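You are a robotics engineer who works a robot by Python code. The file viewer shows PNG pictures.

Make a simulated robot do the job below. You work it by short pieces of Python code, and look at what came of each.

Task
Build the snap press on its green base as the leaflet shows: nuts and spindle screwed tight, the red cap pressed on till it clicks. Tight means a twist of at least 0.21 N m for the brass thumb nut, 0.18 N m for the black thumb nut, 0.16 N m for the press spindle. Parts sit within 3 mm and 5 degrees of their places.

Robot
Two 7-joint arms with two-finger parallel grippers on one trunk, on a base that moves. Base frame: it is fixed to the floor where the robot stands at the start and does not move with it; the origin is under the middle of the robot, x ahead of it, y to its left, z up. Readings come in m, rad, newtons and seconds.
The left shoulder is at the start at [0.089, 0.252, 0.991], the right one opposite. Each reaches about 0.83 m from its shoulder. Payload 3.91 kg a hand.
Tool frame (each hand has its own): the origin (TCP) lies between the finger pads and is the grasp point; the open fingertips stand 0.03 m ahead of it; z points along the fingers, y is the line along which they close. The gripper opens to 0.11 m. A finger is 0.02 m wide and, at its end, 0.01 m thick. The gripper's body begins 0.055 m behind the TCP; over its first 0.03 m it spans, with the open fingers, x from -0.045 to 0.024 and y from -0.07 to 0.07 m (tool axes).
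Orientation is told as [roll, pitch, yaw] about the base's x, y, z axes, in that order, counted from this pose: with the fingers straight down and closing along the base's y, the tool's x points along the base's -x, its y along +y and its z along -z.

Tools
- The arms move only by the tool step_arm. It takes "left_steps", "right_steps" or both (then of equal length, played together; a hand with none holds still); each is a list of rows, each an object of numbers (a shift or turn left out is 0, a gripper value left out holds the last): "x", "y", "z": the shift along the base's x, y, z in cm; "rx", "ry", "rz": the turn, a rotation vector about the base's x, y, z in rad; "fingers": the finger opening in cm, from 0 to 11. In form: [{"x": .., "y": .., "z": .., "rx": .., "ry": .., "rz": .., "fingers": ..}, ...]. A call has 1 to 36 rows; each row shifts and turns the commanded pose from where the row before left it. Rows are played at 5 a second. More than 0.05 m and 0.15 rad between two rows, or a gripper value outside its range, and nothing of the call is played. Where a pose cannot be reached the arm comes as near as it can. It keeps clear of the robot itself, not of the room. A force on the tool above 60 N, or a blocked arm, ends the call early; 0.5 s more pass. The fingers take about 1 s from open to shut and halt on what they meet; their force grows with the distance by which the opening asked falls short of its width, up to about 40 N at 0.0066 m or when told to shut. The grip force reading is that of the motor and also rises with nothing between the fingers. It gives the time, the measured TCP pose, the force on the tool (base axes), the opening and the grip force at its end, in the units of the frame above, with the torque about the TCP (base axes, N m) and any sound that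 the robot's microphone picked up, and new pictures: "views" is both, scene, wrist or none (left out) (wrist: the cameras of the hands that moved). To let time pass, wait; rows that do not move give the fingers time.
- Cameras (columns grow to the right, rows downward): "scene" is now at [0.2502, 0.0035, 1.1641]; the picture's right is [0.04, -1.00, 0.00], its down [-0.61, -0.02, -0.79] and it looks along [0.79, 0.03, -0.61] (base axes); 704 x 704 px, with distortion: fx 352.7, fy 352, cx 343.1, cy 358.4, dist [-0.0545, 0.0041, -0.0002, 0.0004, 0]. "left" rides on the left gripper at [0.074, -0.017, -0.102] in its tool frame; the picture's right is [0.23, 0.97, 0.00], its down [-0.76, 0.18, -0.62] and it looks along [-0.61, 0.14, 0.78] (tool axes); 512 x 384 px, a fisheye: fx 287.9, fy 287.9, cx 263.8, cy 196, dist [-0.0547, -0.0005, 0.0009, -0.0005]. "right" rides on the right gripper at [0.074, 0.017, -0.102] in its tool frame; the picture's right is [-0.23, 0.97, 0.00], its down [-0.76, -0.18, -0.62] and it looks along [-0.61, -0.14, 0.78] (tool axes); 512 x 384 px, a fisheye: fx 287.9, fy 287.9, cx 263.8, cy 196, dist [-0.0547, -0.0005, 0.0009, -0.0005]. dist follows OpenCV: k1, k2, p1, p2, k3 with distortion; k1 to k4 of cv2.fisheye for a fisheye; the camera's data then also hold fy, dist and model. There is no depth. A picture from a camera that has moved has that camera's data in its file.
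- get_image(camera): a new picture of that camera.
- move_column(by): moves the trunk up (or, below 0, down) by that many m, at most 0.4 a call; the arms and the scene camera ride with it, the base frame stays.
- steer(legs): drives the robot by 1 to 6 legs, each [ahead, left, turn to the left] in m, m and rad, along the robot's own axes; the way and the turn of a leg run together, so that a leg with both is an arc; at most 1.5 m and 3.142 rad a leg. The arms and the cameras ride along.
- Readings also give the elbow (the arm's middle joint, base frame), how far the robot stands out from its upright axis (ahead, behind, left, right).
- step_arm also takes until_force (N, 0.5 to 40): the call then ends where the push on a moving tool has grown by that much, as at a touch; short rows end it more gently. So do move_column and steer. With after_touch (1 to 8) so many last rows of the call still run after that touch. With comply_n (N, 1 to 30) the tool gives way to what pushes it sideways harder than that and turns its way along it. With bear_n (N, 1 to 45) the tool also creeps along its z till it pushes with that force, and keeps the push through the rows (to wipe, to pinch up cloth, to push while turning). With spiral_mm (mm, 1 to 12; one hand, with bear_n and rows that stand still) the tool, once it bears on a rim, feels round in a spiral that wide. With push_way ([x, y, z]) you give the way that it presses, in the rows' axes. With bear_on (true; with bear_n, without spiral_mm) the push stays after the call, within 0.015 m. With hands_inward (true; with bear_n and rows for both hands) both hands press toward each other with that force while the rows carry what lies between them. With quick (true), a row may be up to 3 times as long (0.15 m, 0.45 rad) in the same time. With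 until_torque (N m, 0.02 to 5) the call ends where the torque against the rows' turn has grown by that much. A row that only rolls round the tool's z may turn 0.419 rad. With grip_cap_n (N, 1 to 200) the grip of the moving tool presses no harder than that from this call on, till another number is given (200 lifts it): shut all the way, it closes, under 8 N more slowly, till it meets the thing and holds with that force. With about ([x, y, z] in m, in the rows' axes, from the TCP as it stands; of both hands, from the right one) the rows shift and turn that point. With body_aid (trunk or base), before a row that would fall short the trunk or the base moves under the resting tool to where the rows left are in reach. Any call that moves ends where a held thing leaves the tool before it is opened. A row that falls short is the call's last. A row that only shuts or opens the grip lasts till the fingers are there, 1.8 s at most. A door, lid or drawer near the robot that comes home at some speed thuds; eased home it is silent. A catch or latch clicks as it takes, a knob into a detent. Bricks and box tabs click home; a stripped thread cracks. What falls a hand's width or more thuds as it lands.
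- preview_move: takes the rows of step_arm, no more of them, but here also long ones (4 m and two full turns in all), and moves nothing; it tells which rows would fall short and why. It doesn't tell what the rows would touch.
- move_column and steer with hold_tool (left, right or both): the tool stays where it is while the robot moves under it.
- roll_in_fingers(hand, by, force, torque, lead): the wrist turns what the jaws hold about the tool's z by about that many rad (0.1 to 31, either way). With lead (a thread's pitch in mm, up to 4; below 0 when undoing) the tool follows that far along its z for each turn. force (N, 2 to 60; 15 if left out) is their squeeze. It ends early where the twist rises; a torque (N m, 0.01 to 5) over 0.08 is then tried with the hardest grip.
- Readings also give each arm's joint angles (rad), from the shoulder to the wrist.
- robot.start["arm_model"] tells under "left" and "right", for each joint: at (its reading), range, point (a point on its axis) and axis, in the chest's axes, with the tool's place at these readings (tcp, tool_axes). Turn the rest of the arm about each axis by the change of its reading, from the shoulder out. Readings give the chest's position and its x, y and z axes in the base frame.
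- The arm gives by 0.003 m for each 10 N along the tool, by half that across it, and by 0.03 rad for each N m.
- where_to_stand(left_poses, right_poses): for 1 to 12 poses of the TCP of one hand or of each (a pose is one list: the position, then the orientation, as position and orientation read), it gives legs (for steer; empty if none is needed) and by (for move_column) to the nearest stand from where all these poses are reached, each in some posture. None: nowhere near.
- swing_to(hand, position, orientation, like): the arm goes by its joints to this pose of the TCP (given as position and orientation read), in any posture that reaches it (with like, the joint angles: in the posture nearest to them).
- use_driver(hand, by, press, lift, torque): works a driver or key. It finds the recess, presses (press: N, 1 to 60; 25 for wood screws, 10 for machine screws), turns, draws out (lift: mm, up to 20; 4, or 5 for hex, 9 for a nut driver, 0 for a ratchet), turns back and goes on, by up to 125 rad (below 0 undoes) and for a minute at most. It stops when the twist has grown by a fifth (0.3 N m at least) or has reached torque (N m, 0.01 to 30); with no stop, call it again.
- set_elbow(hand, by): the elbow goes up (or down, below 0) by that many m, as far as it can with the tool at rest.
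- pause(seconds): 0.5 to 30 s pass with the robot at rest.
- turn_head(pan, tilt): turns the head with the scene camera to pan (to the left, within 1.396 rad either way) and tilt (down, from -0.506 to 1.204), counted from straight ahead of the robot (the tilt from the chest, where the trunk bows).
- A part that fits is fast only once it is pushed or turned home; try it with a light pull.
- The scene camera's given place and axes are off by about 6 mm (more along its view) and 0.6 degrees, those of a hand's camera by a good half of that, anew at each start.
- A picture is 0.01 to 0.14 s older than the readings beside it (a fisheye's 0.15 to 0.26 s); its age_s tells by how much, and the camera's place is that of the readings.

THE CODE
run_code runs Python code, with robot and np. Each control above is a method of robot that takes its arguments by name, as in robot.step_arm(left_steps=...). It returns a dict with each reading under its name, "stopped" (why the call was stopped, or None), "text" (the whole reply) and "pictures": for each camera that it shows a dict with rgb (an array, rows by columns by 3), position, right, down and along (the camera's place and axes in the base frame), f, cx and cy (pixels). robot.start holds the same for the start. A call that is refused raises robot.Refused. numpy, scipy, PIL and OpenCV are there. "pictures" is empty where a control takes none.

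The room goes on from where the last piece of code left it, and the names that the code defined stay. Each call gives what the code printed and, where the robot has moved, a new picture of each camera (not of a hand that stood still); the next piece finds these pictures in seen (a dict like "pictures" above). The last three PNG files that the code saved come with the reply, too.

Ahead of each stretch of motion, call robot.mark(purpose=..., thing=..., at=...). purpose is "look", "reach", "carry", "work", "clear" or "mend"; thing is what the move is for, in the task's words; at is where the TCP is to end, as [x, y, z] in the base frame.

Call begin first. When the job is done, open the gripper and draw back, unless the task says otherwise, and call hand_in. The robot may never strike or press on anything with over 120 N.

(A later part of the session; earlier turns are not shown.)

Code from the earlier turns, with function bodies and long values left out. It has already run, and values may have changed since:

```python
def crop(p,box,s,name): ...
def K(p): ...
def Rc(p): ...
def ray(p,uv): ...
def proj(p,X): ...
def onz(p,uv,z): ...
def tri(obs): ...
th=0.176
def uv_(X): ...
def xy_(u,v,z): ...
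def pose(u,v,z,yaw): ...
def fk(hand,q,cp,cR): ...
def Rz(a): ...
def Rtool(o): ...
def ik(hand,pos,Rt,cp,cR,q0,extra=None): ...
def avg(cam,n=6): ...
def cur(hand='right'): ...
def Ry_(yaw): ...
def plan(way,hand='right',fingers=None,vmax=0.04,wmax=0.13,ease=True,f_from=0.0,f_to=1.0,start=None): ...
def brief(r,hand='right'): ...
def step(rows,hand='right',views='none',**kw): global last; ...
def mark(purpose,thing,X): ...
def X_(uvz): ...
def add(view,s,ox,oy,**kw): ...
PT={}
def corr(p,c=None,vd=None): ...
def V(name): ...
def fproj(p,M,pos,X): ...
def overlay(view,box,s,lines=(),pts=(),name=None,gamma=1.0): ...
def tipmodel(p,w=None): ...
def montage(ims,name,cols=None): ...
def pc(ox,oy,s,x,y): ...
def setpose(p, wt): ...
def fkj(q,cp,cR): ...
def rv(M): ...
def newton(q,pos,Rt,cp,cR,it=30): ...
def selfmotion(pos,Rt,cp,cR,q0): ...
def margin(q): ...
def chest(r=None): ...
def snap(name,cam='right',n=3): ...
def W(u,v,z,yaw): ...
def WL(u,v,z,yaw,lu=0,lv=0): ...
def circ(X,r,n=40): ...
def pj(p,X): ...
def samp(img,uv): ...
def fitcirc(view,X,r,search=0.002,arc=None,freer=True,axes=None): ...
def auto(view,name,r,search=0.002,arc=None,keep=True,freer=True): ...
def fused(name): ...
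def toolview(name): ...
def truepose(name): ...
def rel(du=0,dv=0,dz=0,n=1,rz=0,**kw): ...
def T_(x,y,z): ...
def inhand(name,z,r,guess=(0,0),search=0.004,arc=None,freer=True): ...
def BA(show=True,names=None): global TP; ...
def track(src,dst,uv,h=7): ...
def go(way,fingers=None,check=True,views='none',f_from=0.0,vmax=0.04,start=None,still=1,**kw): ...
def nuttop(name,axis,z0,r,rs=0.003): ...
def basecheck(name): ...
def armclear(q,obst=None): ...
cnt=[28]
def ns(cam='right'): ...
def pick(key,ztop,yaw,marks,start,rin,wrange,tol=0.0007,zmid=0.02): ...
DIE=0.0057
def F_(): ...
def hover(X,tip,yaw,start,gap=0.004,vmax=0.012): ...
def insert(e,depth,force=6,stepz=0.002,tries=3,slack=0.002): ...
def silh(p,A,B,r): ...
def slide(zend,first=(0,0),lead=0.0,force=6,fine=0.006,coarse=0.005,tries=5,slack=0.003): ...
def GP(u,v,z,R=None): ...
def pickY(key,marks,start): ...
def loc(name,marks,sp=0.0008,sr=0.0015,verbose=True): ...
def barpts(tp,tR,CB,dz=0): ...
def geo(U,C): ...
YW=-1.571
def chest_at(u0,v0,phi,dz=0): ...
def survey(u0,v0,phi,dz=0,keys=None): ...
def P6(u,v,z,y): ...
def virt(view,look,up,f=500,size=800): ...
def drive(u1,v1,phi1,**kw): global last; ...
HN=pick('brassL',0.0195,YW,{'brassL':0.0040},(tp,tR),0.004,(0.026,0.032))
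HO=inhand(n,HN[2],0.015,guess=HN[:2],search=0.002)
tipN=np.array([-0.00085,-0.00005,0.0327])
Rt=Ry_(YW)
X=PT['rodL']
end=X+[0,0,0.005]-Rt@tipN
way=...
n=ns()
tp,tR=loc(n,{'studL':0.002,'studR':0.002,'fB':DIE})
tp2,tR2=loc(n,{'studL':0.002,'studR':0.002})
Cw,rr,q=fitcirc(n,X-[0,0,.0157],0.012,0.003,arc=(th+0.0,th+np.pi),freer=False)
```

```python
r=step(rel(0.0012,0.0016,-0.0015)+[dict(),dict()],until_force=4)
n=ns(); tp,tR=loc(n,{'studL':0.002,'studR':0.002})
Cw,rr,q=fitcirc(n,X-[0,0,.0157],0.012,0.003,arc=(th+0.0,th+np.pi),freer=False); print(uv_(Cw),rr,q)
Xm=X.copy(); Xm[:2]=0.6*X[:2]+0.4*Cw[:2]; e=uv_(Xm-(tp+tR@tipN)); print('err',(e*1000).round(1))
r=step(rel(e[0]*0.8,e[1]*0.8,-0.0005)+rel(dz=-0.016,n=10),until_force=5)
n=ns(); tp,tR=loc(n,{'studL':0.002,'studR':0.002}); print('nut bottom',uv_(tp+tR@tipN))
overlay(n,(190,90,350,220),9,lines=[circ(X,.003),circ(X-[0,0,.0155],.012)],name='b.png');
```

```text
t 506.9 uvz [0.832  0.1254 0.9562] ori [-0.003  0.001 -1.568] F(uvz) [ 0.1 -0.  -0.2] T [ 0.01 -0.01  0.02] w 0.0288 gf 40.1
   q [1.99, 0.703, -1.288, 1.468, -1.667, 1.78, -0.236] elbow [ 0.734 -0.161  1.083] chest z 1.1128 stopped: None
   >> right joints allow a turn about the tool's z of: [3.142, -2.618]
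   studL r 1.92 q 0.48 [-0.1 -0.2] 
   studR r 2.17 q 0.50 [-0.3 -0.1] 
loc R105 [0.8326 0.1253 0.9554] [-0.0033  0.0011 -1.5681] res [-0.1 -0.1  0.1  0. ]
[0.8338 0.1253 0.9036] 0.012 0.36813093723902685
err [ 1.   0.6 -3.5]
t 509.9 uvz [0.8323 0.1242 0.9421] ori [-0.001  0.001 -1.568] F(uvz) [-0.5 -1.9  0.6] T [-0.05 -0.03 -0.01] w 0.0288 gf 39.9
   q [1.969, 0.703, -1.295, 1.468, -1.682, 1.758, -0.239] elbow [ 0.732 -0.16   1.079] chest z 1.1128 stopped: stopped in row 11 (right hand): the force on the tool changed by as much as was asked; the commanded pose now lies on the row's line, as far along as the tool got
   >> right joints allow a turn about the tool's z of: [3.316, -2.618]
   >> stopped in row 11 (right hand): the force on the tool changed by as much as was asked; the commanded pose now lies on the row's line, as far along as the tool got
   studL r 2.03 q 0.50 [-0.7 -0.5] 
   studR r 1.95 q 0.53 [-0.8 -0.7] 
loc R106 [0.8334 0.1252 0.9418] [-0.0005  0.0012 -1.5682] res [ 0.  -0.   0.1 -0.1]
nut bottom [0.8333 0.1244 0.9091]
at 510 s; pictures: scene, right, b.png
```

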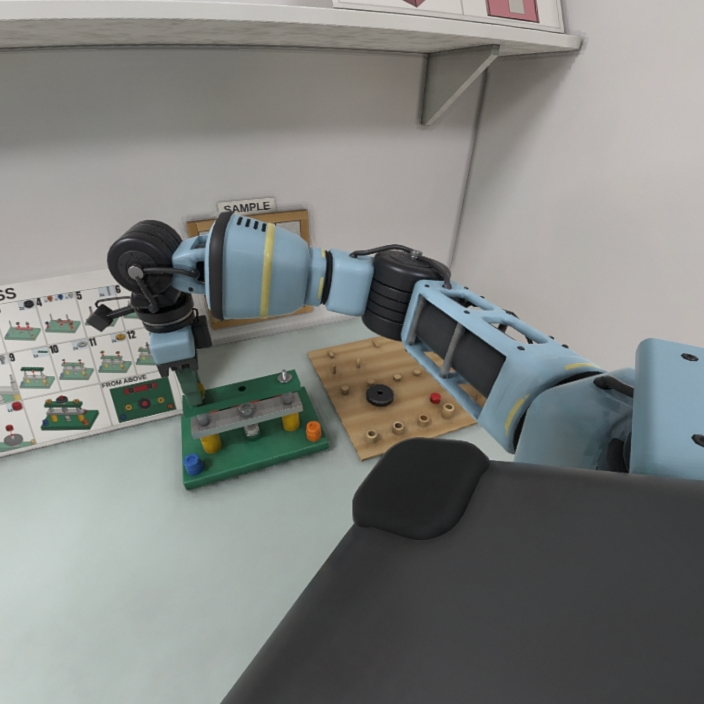

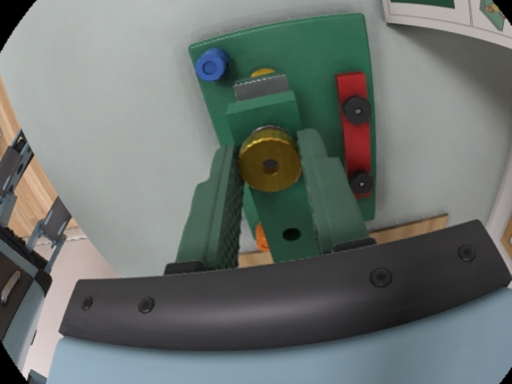

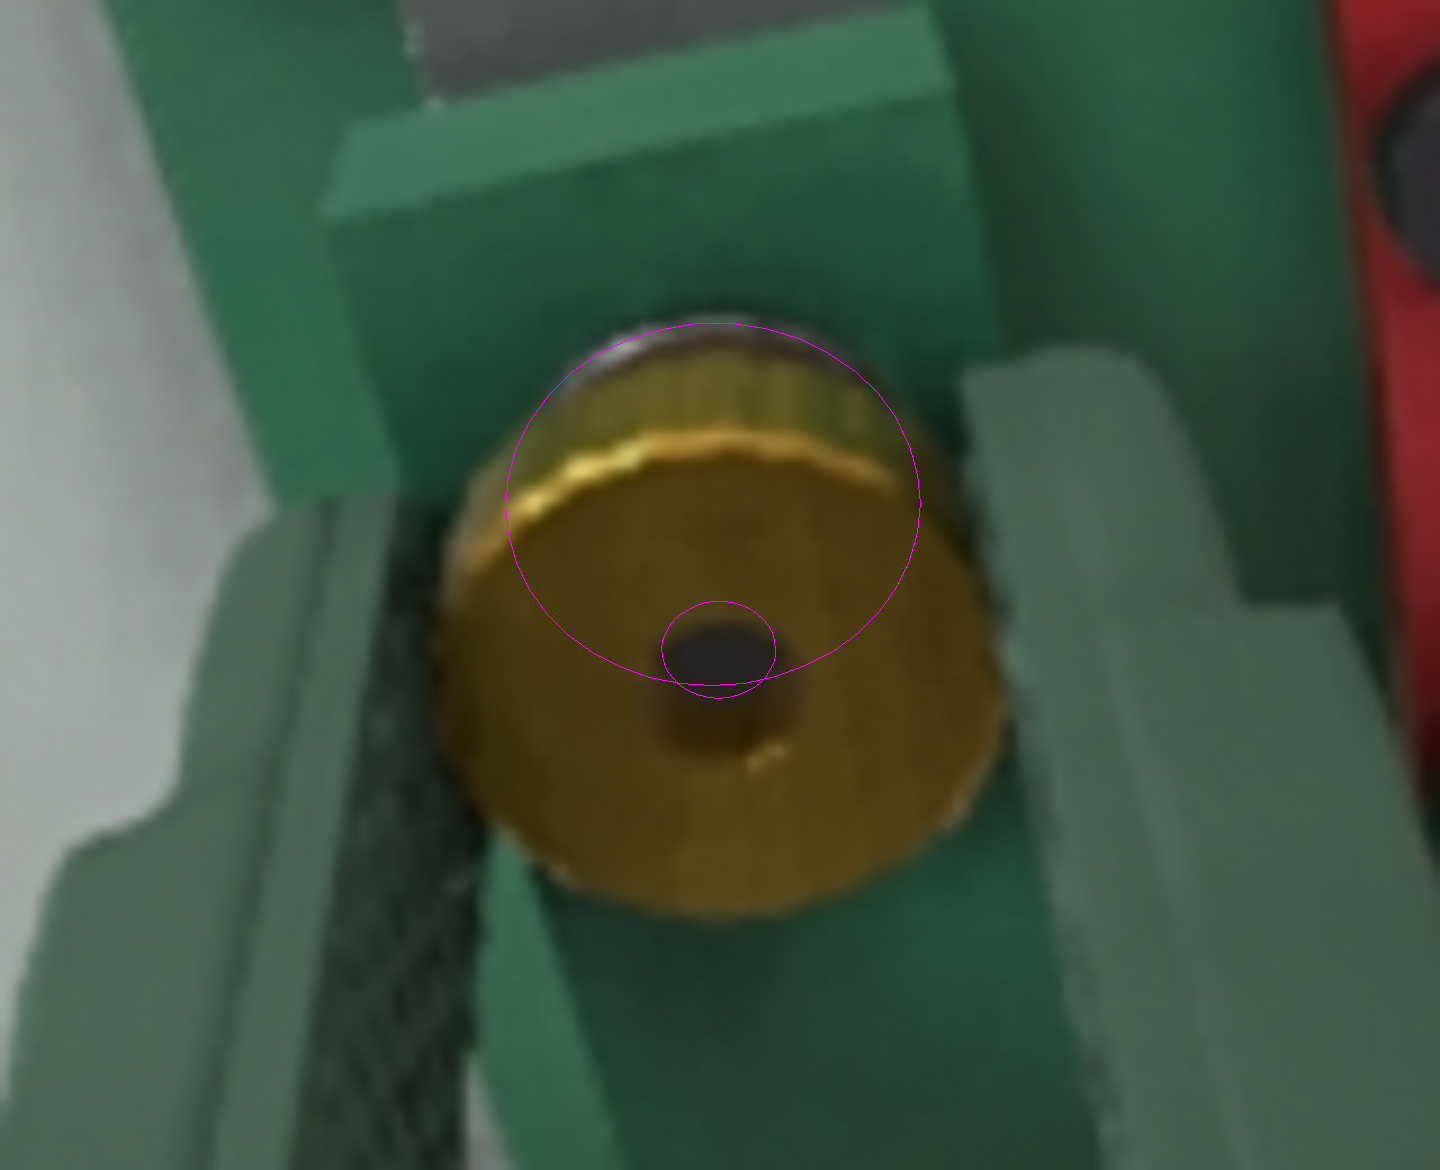

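```python
mark('work','brass thumb nut',[X[0],X[1],0.937])
step([dict(fingers=3.6)]+rel(0,-0.0011,0.0003)+[dict()])
n=ns(); tp,tR=loc(n,{'studL':0.002,'studR':0.002}); H=inhand(n,tp[2]-0.9226,0.015,search=0.003)
r=robot.roll_in_fingers(hand='right',by=31,force=15,torque=0.31,lead=1.25); last=r; brief(r)
print(armclear(last['right_joint angles']))
```

```text
t 510.9 uvz [0.8339 0.126  0.9435] ori [-0.001  0.001 -1.568] F(uvz) [-0.5  0.1  0. ] T [ 0.02 -0.01  0.01] w 0.0361 gf 0.0
   q [1.969, 0.703, -1.295, 1.464, -1.682, 1.758, -0.243] elbow [ 0.733 -0.16   1.081] chest z 1.1128 stopped: None
   >> right joints allow a turn about the tool's z of: [3.316, -2.618]
   studL r 1.98 q 0.52 [-0.1  0.3] 
   studR r 2.13 q 0.48 [-0.6  0.5] 
loc R107 [0.8344 0.1257 0.943 ] [-0.001   0.0012 -1.5681] res [-0.2  0.   0.3  0.1]
in hand [-2.07 -1.35 20.38] r 14.75 q 0.37
t 574.0 uvz [0.8336 0.1244 0.9388] ori [-0.016 -0.006  1.737] F(uvz) [-0.4 -0.1  0.3] T [-0.   -0.01  0.02] w 0.0454 gf 0.1
   q [1.744, 0.632, -0.941, 1.491, -1.916, 1.939, 2.697] elbow [ 0.726 -0.145  1.023] chest z 1.1128 stopped: None
   >> fingers rolled: 18.675
   >> strokes: 7
({'rodR': np.float64(0.108), 'rodL': np.float64(0.134), 'tube1': np.float64(0.218), 'yel1': np.float64(0.208), 'spT': np.float64(0.248)}, np.float64(0.374))
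at 574 s; pictures: scene, right
```

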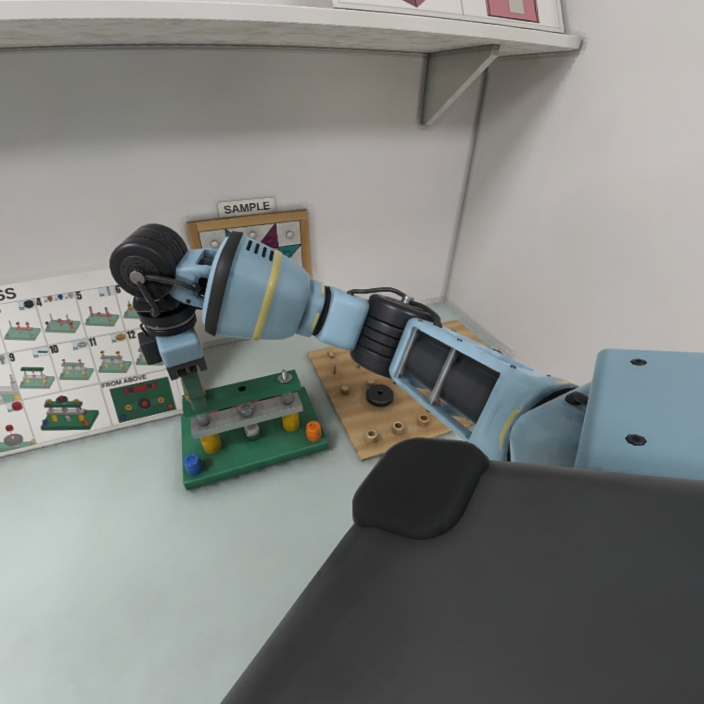

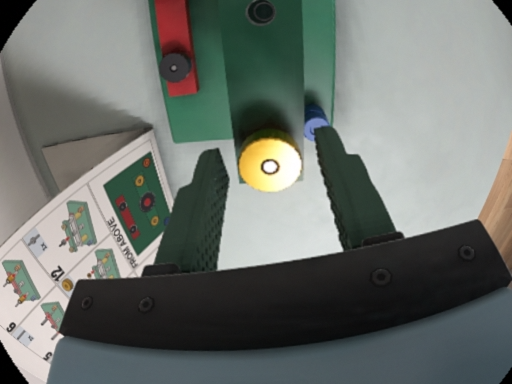

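```python
n=ns(); tp,tR=loc(n,{'studR':0.002}); zt=nuttop(n,X,0.919,0.0041)
H=inhand(n,tp[2]-0.919,0.0041,search=0.003)
o=last['right_orientation']
def turnback(yaw,shift=(0,0,0),level=True):
    """open hand back (anticlockwise) to this yaw, in pure rolls"""
    o=last['right_orientation']; a=(yaw+th-o[2])%(2*np.pi); k=int(np.ceil(a/0.40))
    rows=[dict(rz=float(a/k)) for i in range(k)]
    if np.abs(shift).max()>0: rows+=rel(*shift)
    return step(rows+[dict(),dict()])
turnback(YW)
n=ns(); tp,tR=loc(n,{'studL':0.002,'studR':0.002}); zt=nuttop(n,X,0.919,0.0041)
H=inhand(n,tp[2]-0.919,0.0041,search=0.003)
overlay(n,(190,90,350,220),9,lines=[circ(X,.0041),circ(X,.015)],name='b.png');
```

```text
studR out of view
loc R108 [0.8332 0.1246 0.9383] [-0.0161 -0.0053  1.7384] res []
top z 0.9204 side miss 0.3 mm r 4.36 q 0.60
in hand [-0.93 -0.27 19.32] r 4.39 q 0.60
t 576.1 uvz [0.8337 0.1242 0.9386] ori [-0.015 -0.006 -1.564] F(uvz) [0.  1.4 0.9] T [-0.   -0.02  0.01] w 0.0454 gf 0.0
   q [1.929, 0.695, -1.246, 1.459, -1.707, 1.785, -0.255] elbow [ 0.734 -0.16   1.068] chest z 1.1133 stopped: None
   >> right joints allow a turn about the tool's z of: [3.316, -2.618]
   studL r 1.97 q 0.49 [0.9 0.9] 
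   studR r 0.00 q 0.32 [9.8 1.2] DROPPED
loc R109 [0.8332 0.1244 0.9385] [-0.015  -0.006  -1.5635] res [-0.2  0.2]
top z 0.9204 side miss 0.0 mm r 2.97 q 0.40
in hand [-0.31  0.09 19.52] r 2.99 q 0.41
at 576 s; pictures: scene, right, b.png
```

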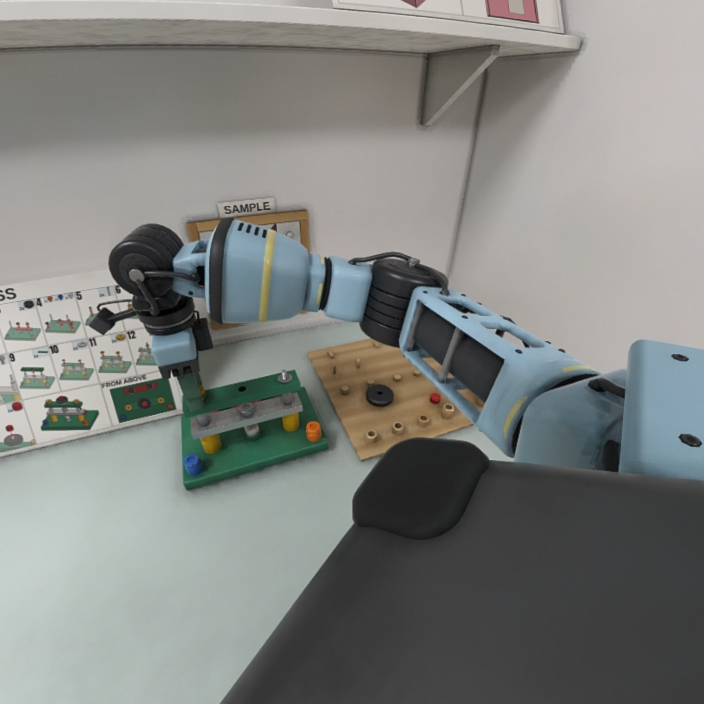

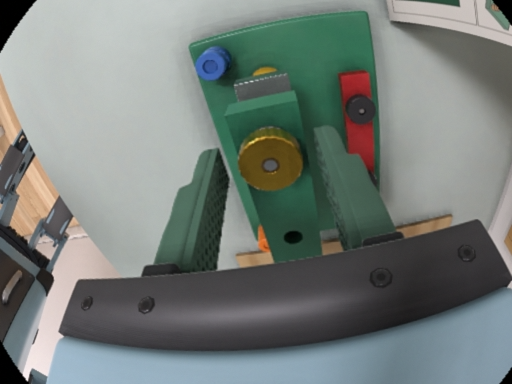

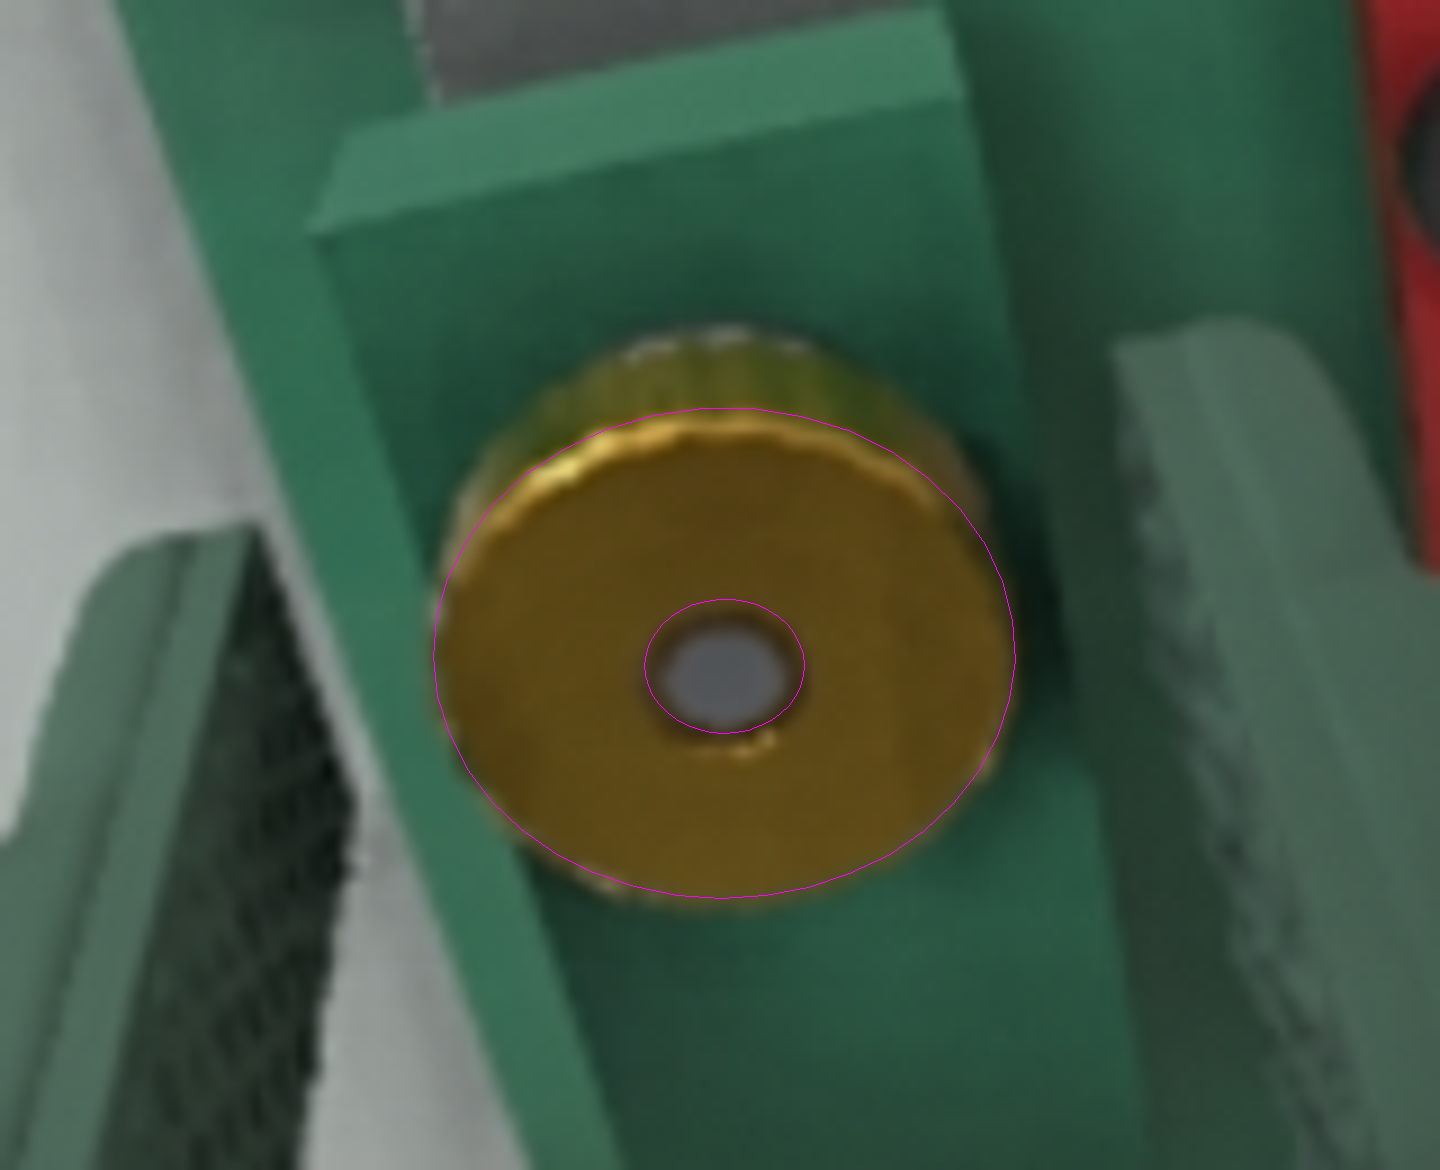

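```python
r=robot.roll_in_fingers(hand='right',by=25,force=15,torque=0.31,lead=1.25); last=r; brief(r)
print(armclear(last['right_joint angles']))
n=ns(); tp,tR=truepose(n); zt=nuttop(n,X,0.918,0.015)
overlay(n,(190,90,350,220),9,lines=[circ(X,.003)],name='b.png');
```

```text
t 627.3 uvz [0.8336 0.1245 0.936 ] ori [-0.002 -0.02  -2.867] F(uvz) [-0.1 -1.  -0.2] T [-0.01  0.01 -0.02] w 0.045 gf 0.0
   q [1.833, 0.661, -1.093, 1.452, -1.798, 1.868, 1.028] elbow [ 0.729 -0.154  1.048] chest z 1.1133 stopped: the twist at the wrist rose to the torque asked for
   >> fingers rolled: 10.664
   >> strokes: 6
   >> stopped: the twist at the wrist rose to the torque asked for
({'rodR': np.float64(0.12), 'rodL': np.float64(0.137), 'tube1': np.float64(0.227), 'yel1': np.float64(0.22), 'spT': np.float64(0.257)}, np.float64(0.369))
top z 0.9173 side miss 0.3 mm r 14.88 q 0.45
at 627 s; pictures: scene, right, b.png
```

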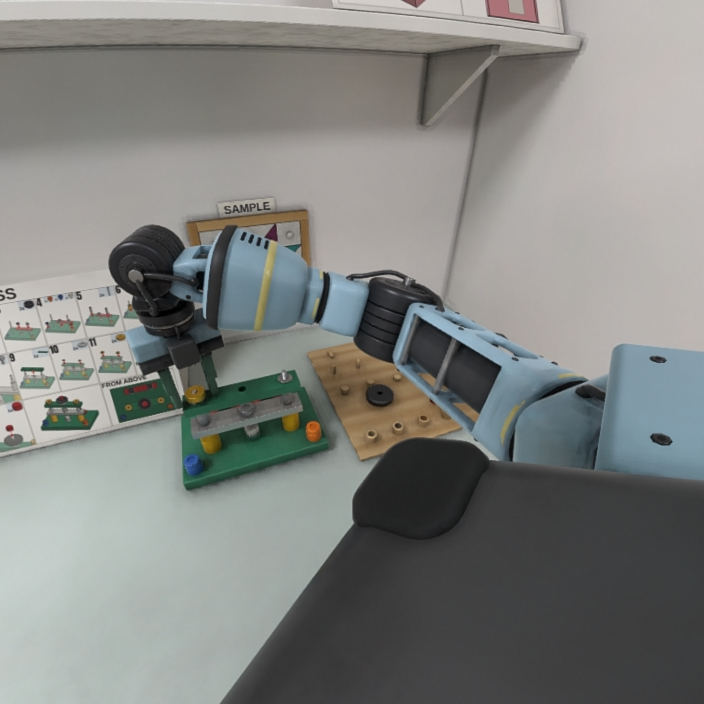

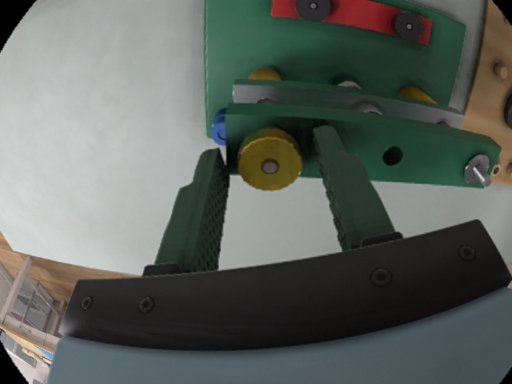

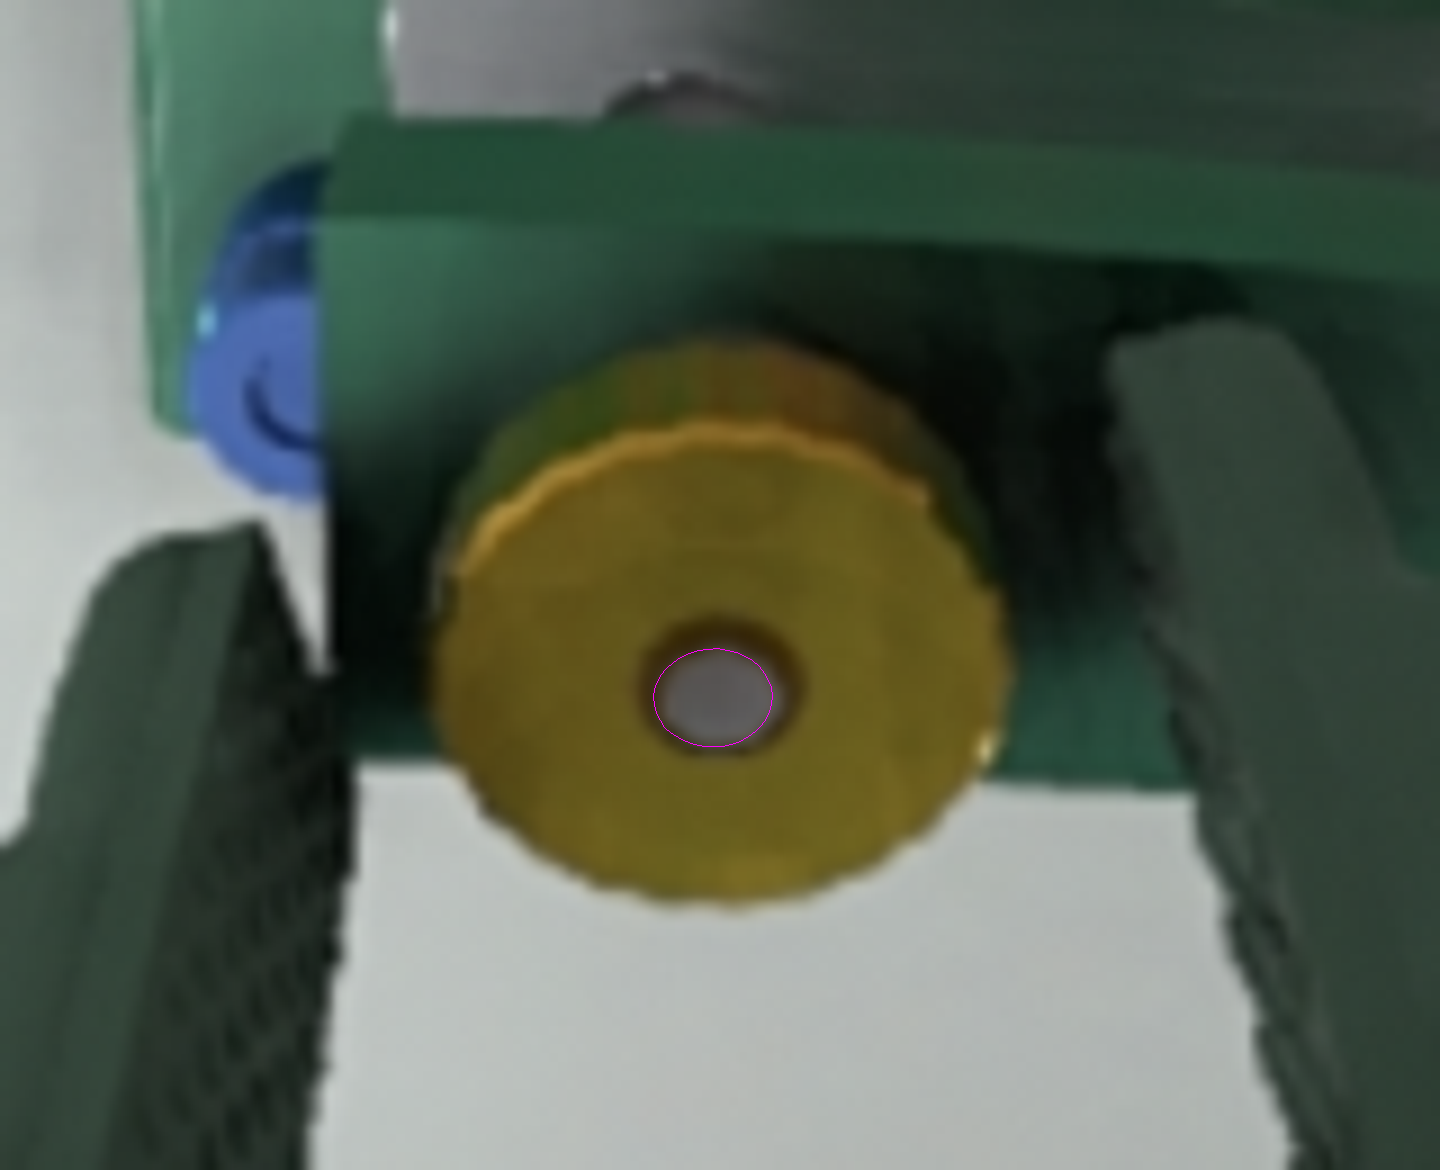

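```python
ps=ns('scene'); cp,cR=chest(); p_,T_,pts,J=fkj(np.array(last['right_joint angles']),cp,cR); a6=J[3:,5]; Wc=pts[5]
print(uv_(Wc),uv_(a6),uv_(p_),np.linalg.norm(Wc-p_))
e1=np.cross(a6,[0,0,1]); e1/=np.linalg.norm(e1); e2=np.cross(a6,e1); A_=np.linspace(0,2*np.pi,40)[:,None]
L=[Wc+a6*s+0.033*(np.cos(A_)*e1+np.sin(A_)*e2) for s in (-0.05,0,0.05)]
overlay(ps,(80,190,300,410),6,lines=L,pts=[Wc-a6*0.05,Wc+a6*0.05],name='a.png',gamma=0.7);
```

```text
[0.8376 0.1271 1.1269] [-0.9645  0.2637  0.0173] [0.8338 0.1261 0.937 ] 0.18996616810829683
at 627 s; pictures: a.png
```

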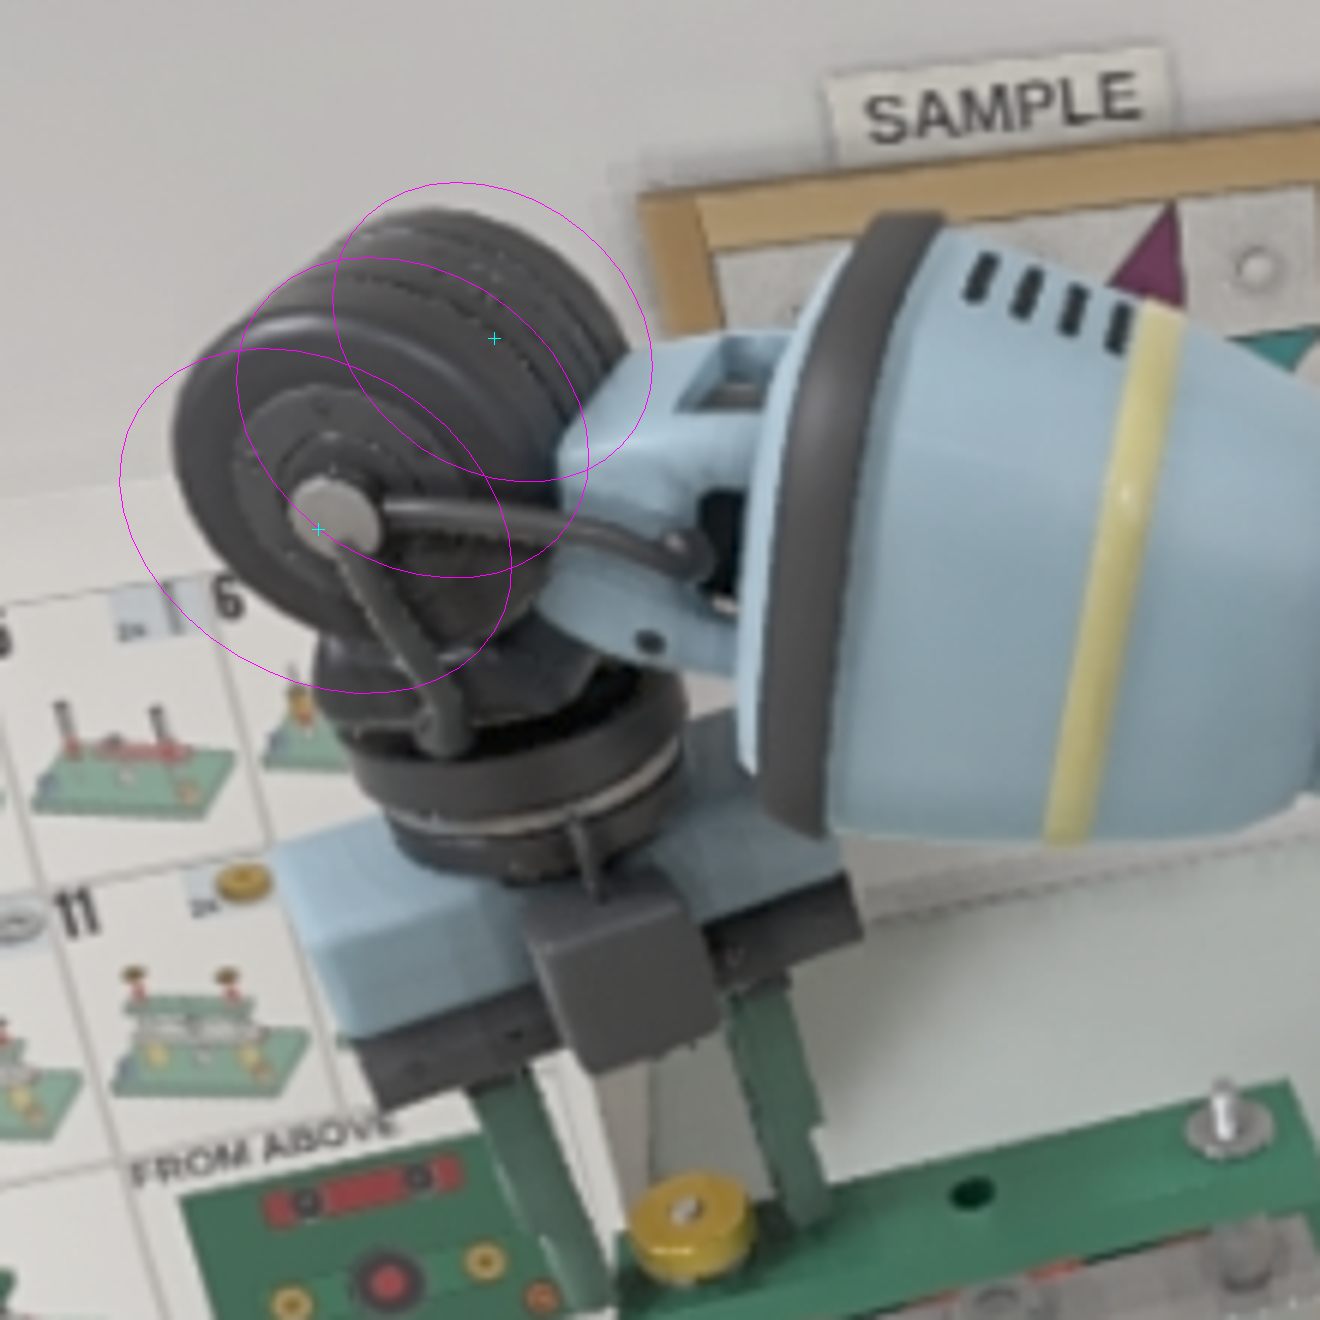

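```python
X=uv_(PT['brassR']); mark('reach','brass thumb nut',xy_(X[0],X[1],X[2]+0.02))
go([W(0.8336,0.123,0.968,-2.80),W(0.825,-0.08,0.978,-2.1),W(0.79,-0.38,0.928,YW),W(X[0],X[1]+0.012,0.878,YW),W(X[0],X[1],0.842,YW)],fingers=4.0,f_from=0.4,vmax=0.038,still=2)
print(armclear(last['right_joint angles']))
n=ns(); tp,tR=truepose(n)
C,rr,q=fitcirc(n,PT['brassR'],0.0041,0.004); print(uv_(C),rr,q); C_,rr,q=fitcirc(n,PT['brassR'],0.015,0.004); print(uv_(C_),rr,q)
overlay(n,(0,0,512,384),2.5,lines=[circ(C,.0041),circ(C,.015),circ(PT['spT'],.004)],name='a.png');
```

```text
t 632.4 uvz [ 0.7724 -0.5182  0.8428] ori [ 0.     0.001 -1.572] F(uvz) [0.8 0.1 0.3] T [ 0.01  0.01 -0.03] w 0.0397 gf 0.1
   q [1.878, 2.012, -1.707, 1.403, -1.421, 1.267, -1.616] elbow [ 0.48  -0.476  1.122] chest z 1.1107 stopped: None
   >> right joints allow a turn about the tool's z of: [4.538, -1.396]
({'rodR': np.float64(0.438), 'rodL': np.float64(0.513), 'tube1': np.float64(0.393), 'yel1': np.float64(0.272), 'spT': np.float64(0.166)}, np.float64(0.012))
[ 0.773  -0.5182  0.781 ] 0.0040953499916025265 0.5380545825444588
[ 0.7732 -0.5179  0.781 ] 0.014984205642161597 0.3321958453503473
at 632 s; pictures: scene, right, a.png
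```

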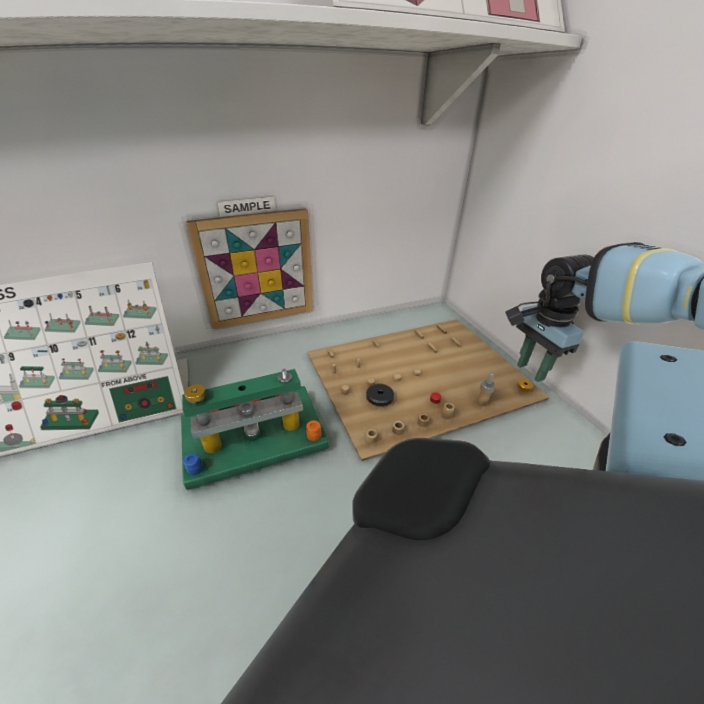

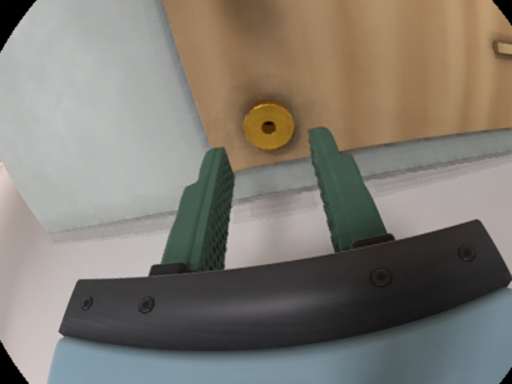

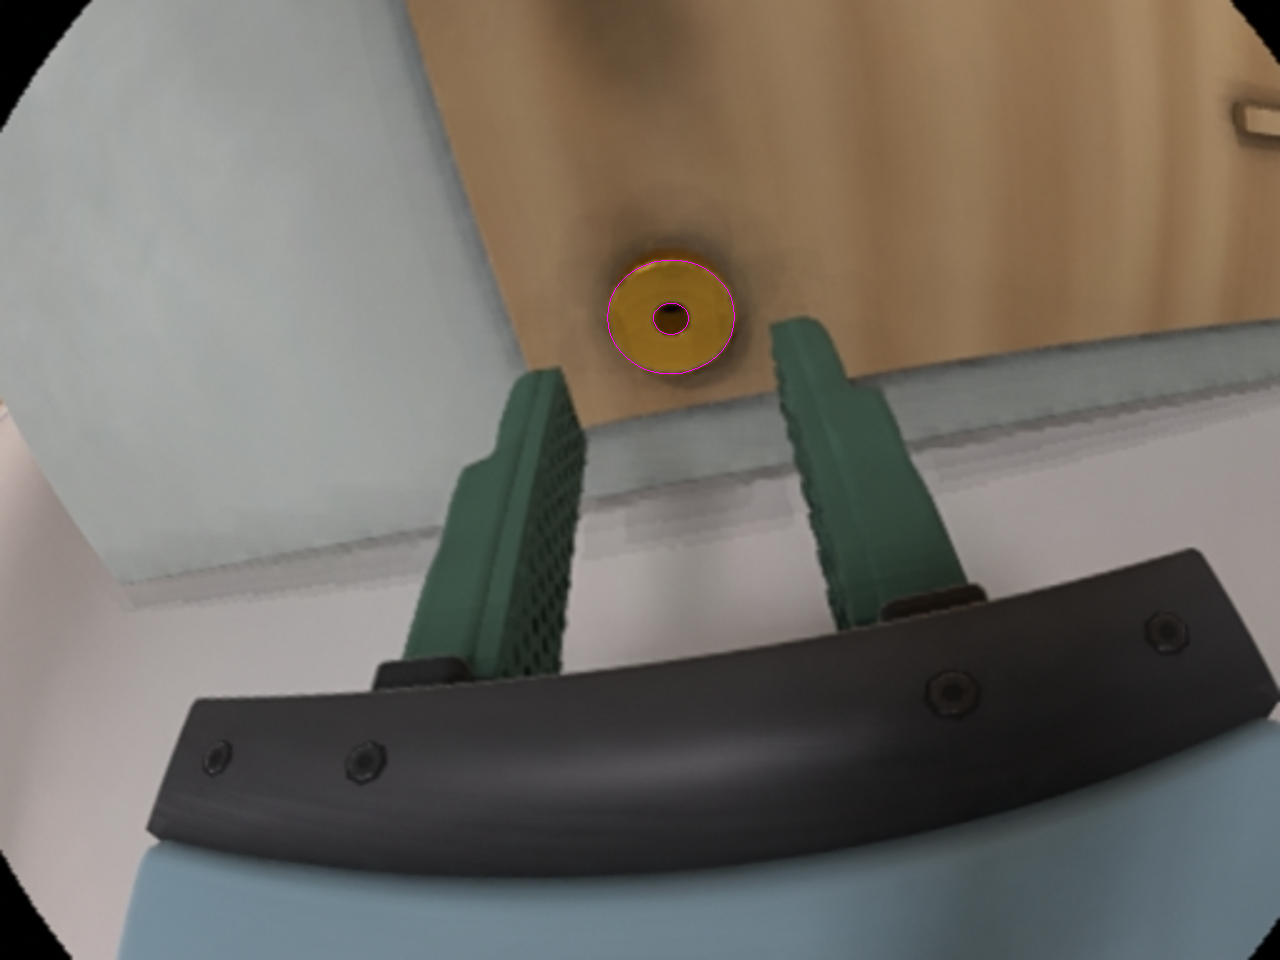

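```python
PT['brassR']=C
HN=pick('brassR',0.0195,YW,{'brassR':0.0041},(tp,tR),0.0041,(0.026,0.032),tol=0.0012)
n='R%d'%cnt[0]; HO=inhand(n,HN[2],0.015,guess=HN[:2],search=0.002); tp,tR=truepose(n)
tipN=np.r_[(HN[:2]*2+HO[:2])/3,HN[2]+0.0135]; Rt=Ry_(YW); X=PT['rodR']
end=X+[0,0,0.005]-Rt@tipN
mark('carry','brass thumb nut',[end[0],end[1],0.943])
way=[(tp+xy_(0,0.002,0.04),tR),W(0.785,-0.47,0.90,YW),W(0.81,-0.30,0.955,YW),W(0.832,-0.06,0.974,YW),(end+xy_(0,-0.004,0.008),Rt),(end,Rt)]
go(way,start=(tp,tR),vmax=0.038,still=2)
n=ns(); tp,tR=loc(n,{'studR':0.002})
H=inhand(n,HN[2],0.0041,guess=tipN[:2],search=0.002)
Cw,rr,q=fitcirc(n,X-[0,0,.0157],0.012,0.003,arc=(th+0.0,th+np.pi),freer=False); print(uv_(Cw),rr,q)
print('err',(uv_(X-(tp+tR@tipN))*1000).round(1),(uv_(Cw-(tp+tR@tipN))*1000).round(1))
overlay(n,(190,90,350,220),9,lines=[circ(X,.003),circ(Cw,.012)],name='b.png');
```

```text
t 634.4 uvz [ 0.7722 -0.5182  0.8011] ori [ 0.003 -0.002 -1.572] F(uvz) [-0.5  0.4  0.3] T [-0.01 -0.03 -0.04] w 0.0397 gf 0.1
   q [1.922, 1.972, -1.866, 1.37, -1.41, 1.147, -1.623] elbow [ 0.49  -0.472  1.114] chest z 1.1138 stopped: None
   >> right joints allow a turn about the tool's z of: [4.712, -1.396]
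   brassR r 4.04 q 0.48 [-0.3 -0.1] 
loc R113 [ 0.7723 -0.5184  0.8011] [ 0.003  -0.0021 -1.5712] res [ 0. -0.]
trim [ 0.6  0.2 -0.6]
t 635.0 uvz [ 0.7722 -0.5181  0.8014] ori [ 0.003 -0.002 -1.572] F(uvz) [ 0.2 -0.2  0.6] T [ 0.04 -0.01  0.01] w 0.0281 gf 40.3
   q [1.922, 1.97, -1.864, 1.37, -1.41, 1.147, -1.623] elbow [ 0.49  -0.472  1.114] chest z 1.1138 stopped: None
   >> right joints allow a turn about the tool's z of: [4.712, -1.396]
in hand [-1.07 -0.23 20.48] r 4.22 q 0.43
in hand [-0.84 -0.1  20.48] r 15.16 q 0.34
t 639.1 uvz [ 0.8323 -0.0117  0.9606] ori [-0.002  0.001 -1.571] F(uvz) [ 0.1 -0.  -1.4] T [0.01 0.01 0.  ] w 0.0281 gf 40.0
   q [1.915, 1.087, -1.222, 1.745, -1.613, 1.782, -0.337] elbow [ 0.704 -0.284  1.086] chest z 1.1165 stopped: None
   >> right joints allow a turn about the tool's z of: [3.316, -2.618]
   studR r 1.96 q 0.52 [-0.2  1.2] 
loc R115 [ 0.8331 -0.0129  0.9607] [-0.0015  0.0005 -1.5712] res [0.1 0.3]
in hand [-0.97 -0.3  20.48] r 4.13 q 0.32
[ 0.8327 -0.0158  0.9034] 0.012 0.36784903126969665
err [ 0.6 -1.2 -7.6] [ -0.1  -1.9 -23.3]
at 639 s; pictures: scene, right, b.png
```

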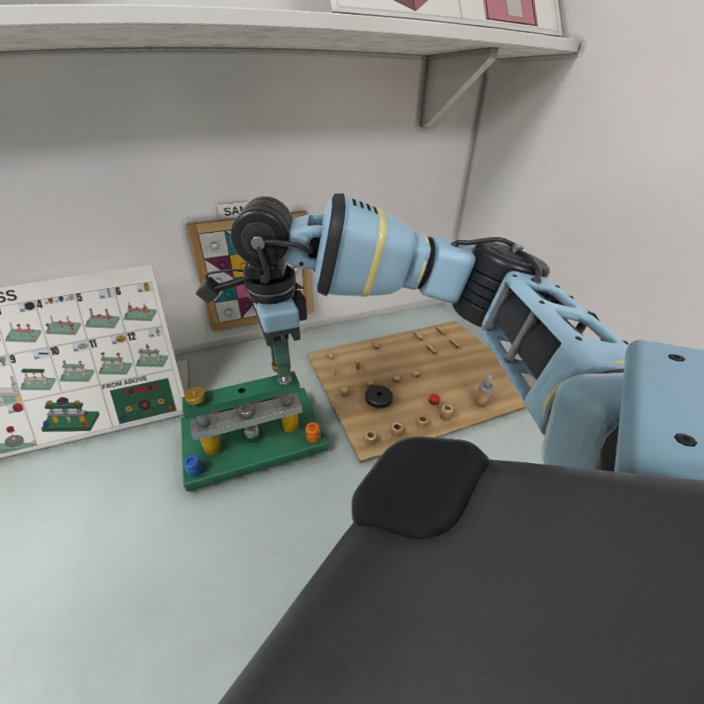

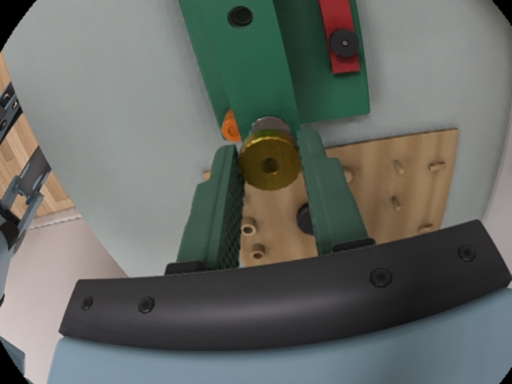

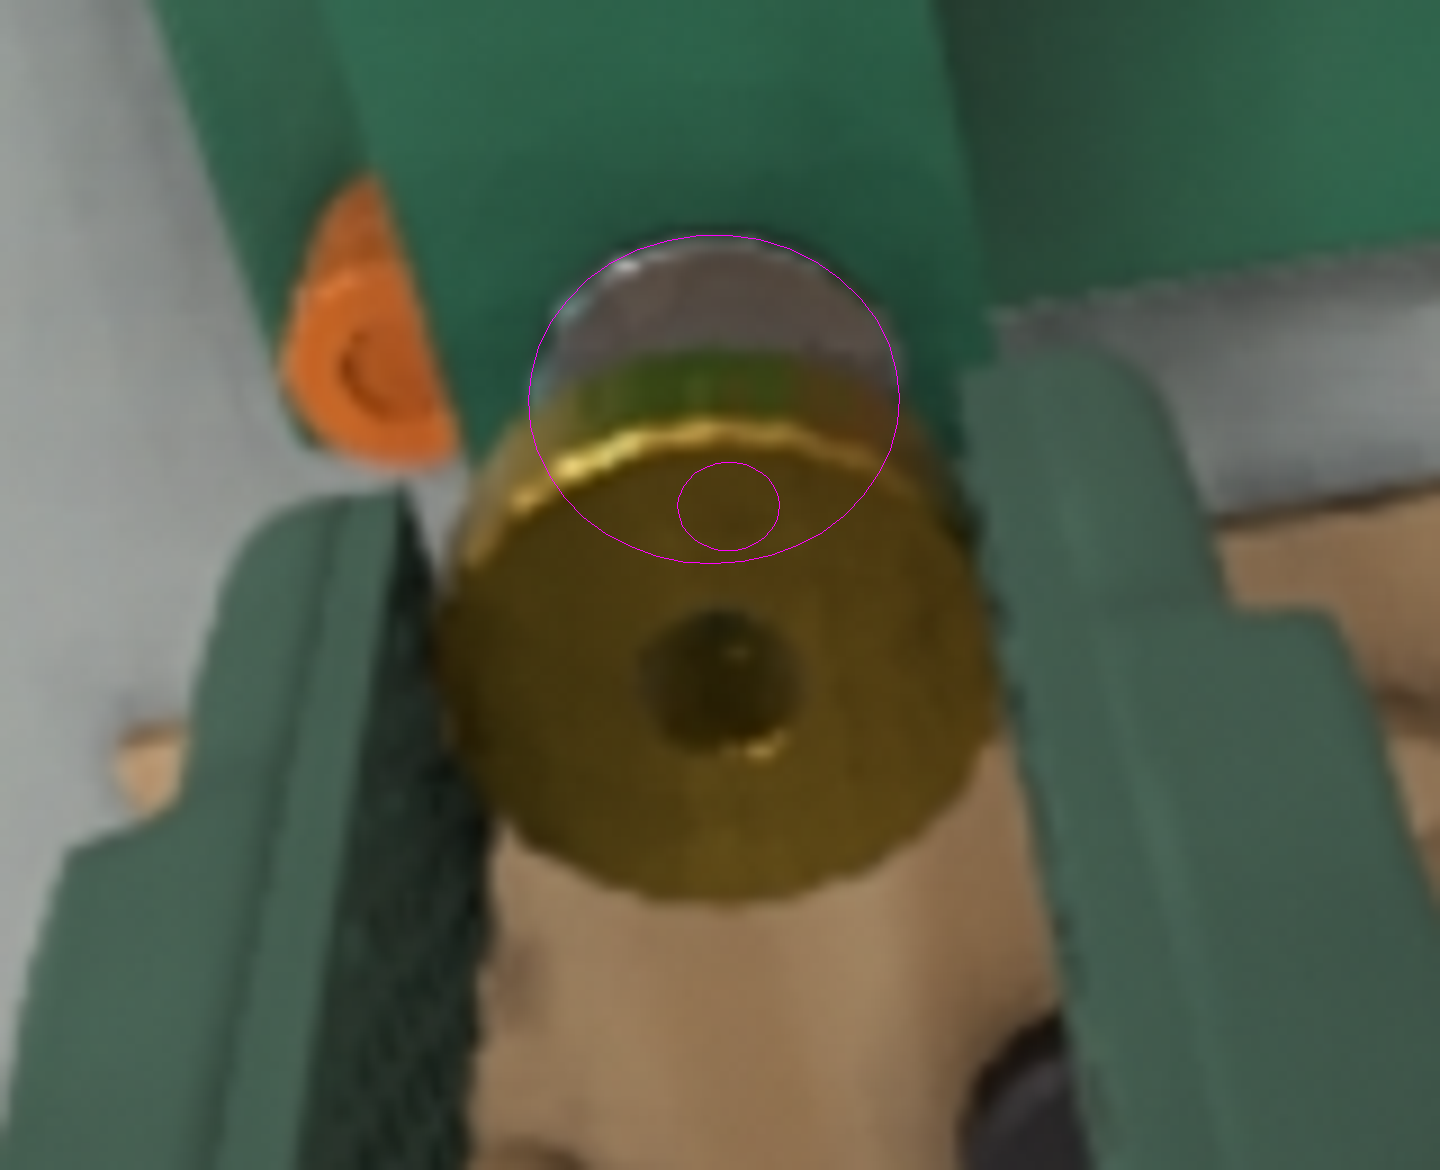

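```python
r=step(rel(0.0002,-0.0013,-0.0045,n=2)+[dict(),dict()],until_force=4)
n=ns(); tp,tR=loc(n,{'studR':0.002})
Cw,rr,q=fitcirc(n,X-[0,0,.0157],0.012,0.003,arc=(th+0.0,th+np.pi),freer=False); print(uv_(Cw),rr,q)
Xm=X.copy(); Xm[:2]=0.5*X[:2]+0.5*Cw[:2]; e=uv_(Xm-(tp+tR@tipN)); print('err',(e*1000).round(1))
r=step(rel(e[0]*0.8,e[1]*0.8,-0.0005)+rel(dz=-0.017,n=10),until_force=5)
n=ns(); tp,tR=loc(n,{'studR':0.002}); print('nut bottom',uv_(tp+tR@tipN))
overlay(n,(190,90,350,220),9,lines=[circ(X,.003),circ(X-[0,0,.0155],.012)],name='b.png');
```

```text
t 640.1 uvz [ 0.833  -0.0147  0.9546] ori [-0.004  0.001 -1.571] F(uvz) [ 0.3 -0.4 -0.7] T [0.01 0.04 0.01] w 0.0281 gf 39.7
   q [1.904, 1.093, -1.225, 1.744, -1.618, 1.77, -0.346] elbow [ 0.702 -0.287  1.086] chest z 1.1164 stopped: None
   >> right joints allow a turn about the tool's z of: [3.316, -2.618]
   studR r 1.92 q 0.53 [-0.9  0.4] 
loc R116 [ 0.8343 -0.0149  0.9551] [-0.0024  0.0001 -1.5717] res [0.2 0.1]
[ 0.8328 -0.0159  0.9034] 0.012 0.3620594600349773
err [-0.9  0.4 -2. ]
t 642.5 uvz [ 0.833  -0.0147  0.9432] ori [-0.002  0.001 -1.571] F(uvz) [-0.8 -0.2 -0.2] T [-0.   -0.01  0.  ] w 0.0281 gf 40.2
   q [1.881, 1.096, -1.23, 1.752, -1.632, 1.745, -0.342] elbow [ 0.705 -0.289  1.081] chest z 1.1164 stopped: stopped in row 9 (right hand): the force on the tool changed by as much as was asked; the commanded pose now lies on the row's line, as far along as the tool got
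   >> right joints allow a turn about the tool's z of: [3.316, -2.618]
   >> stopped in row 9 (right hand): the force on the tool changed by as much as was asked; the commanded pose now lies on the row's line, as far along as the tool got
   studR r 2.05 q 0.51 [0.3 0.1] 
loc R117 [ 0.8334 -0.0147  0.9435] [-0.0012 -0.0002 -1.5715] res [-0.1  0. ]
nut bottom [ 0.8331 -0.0157  0.9095]
at 643 s; pictures: scene, right, b.png
```

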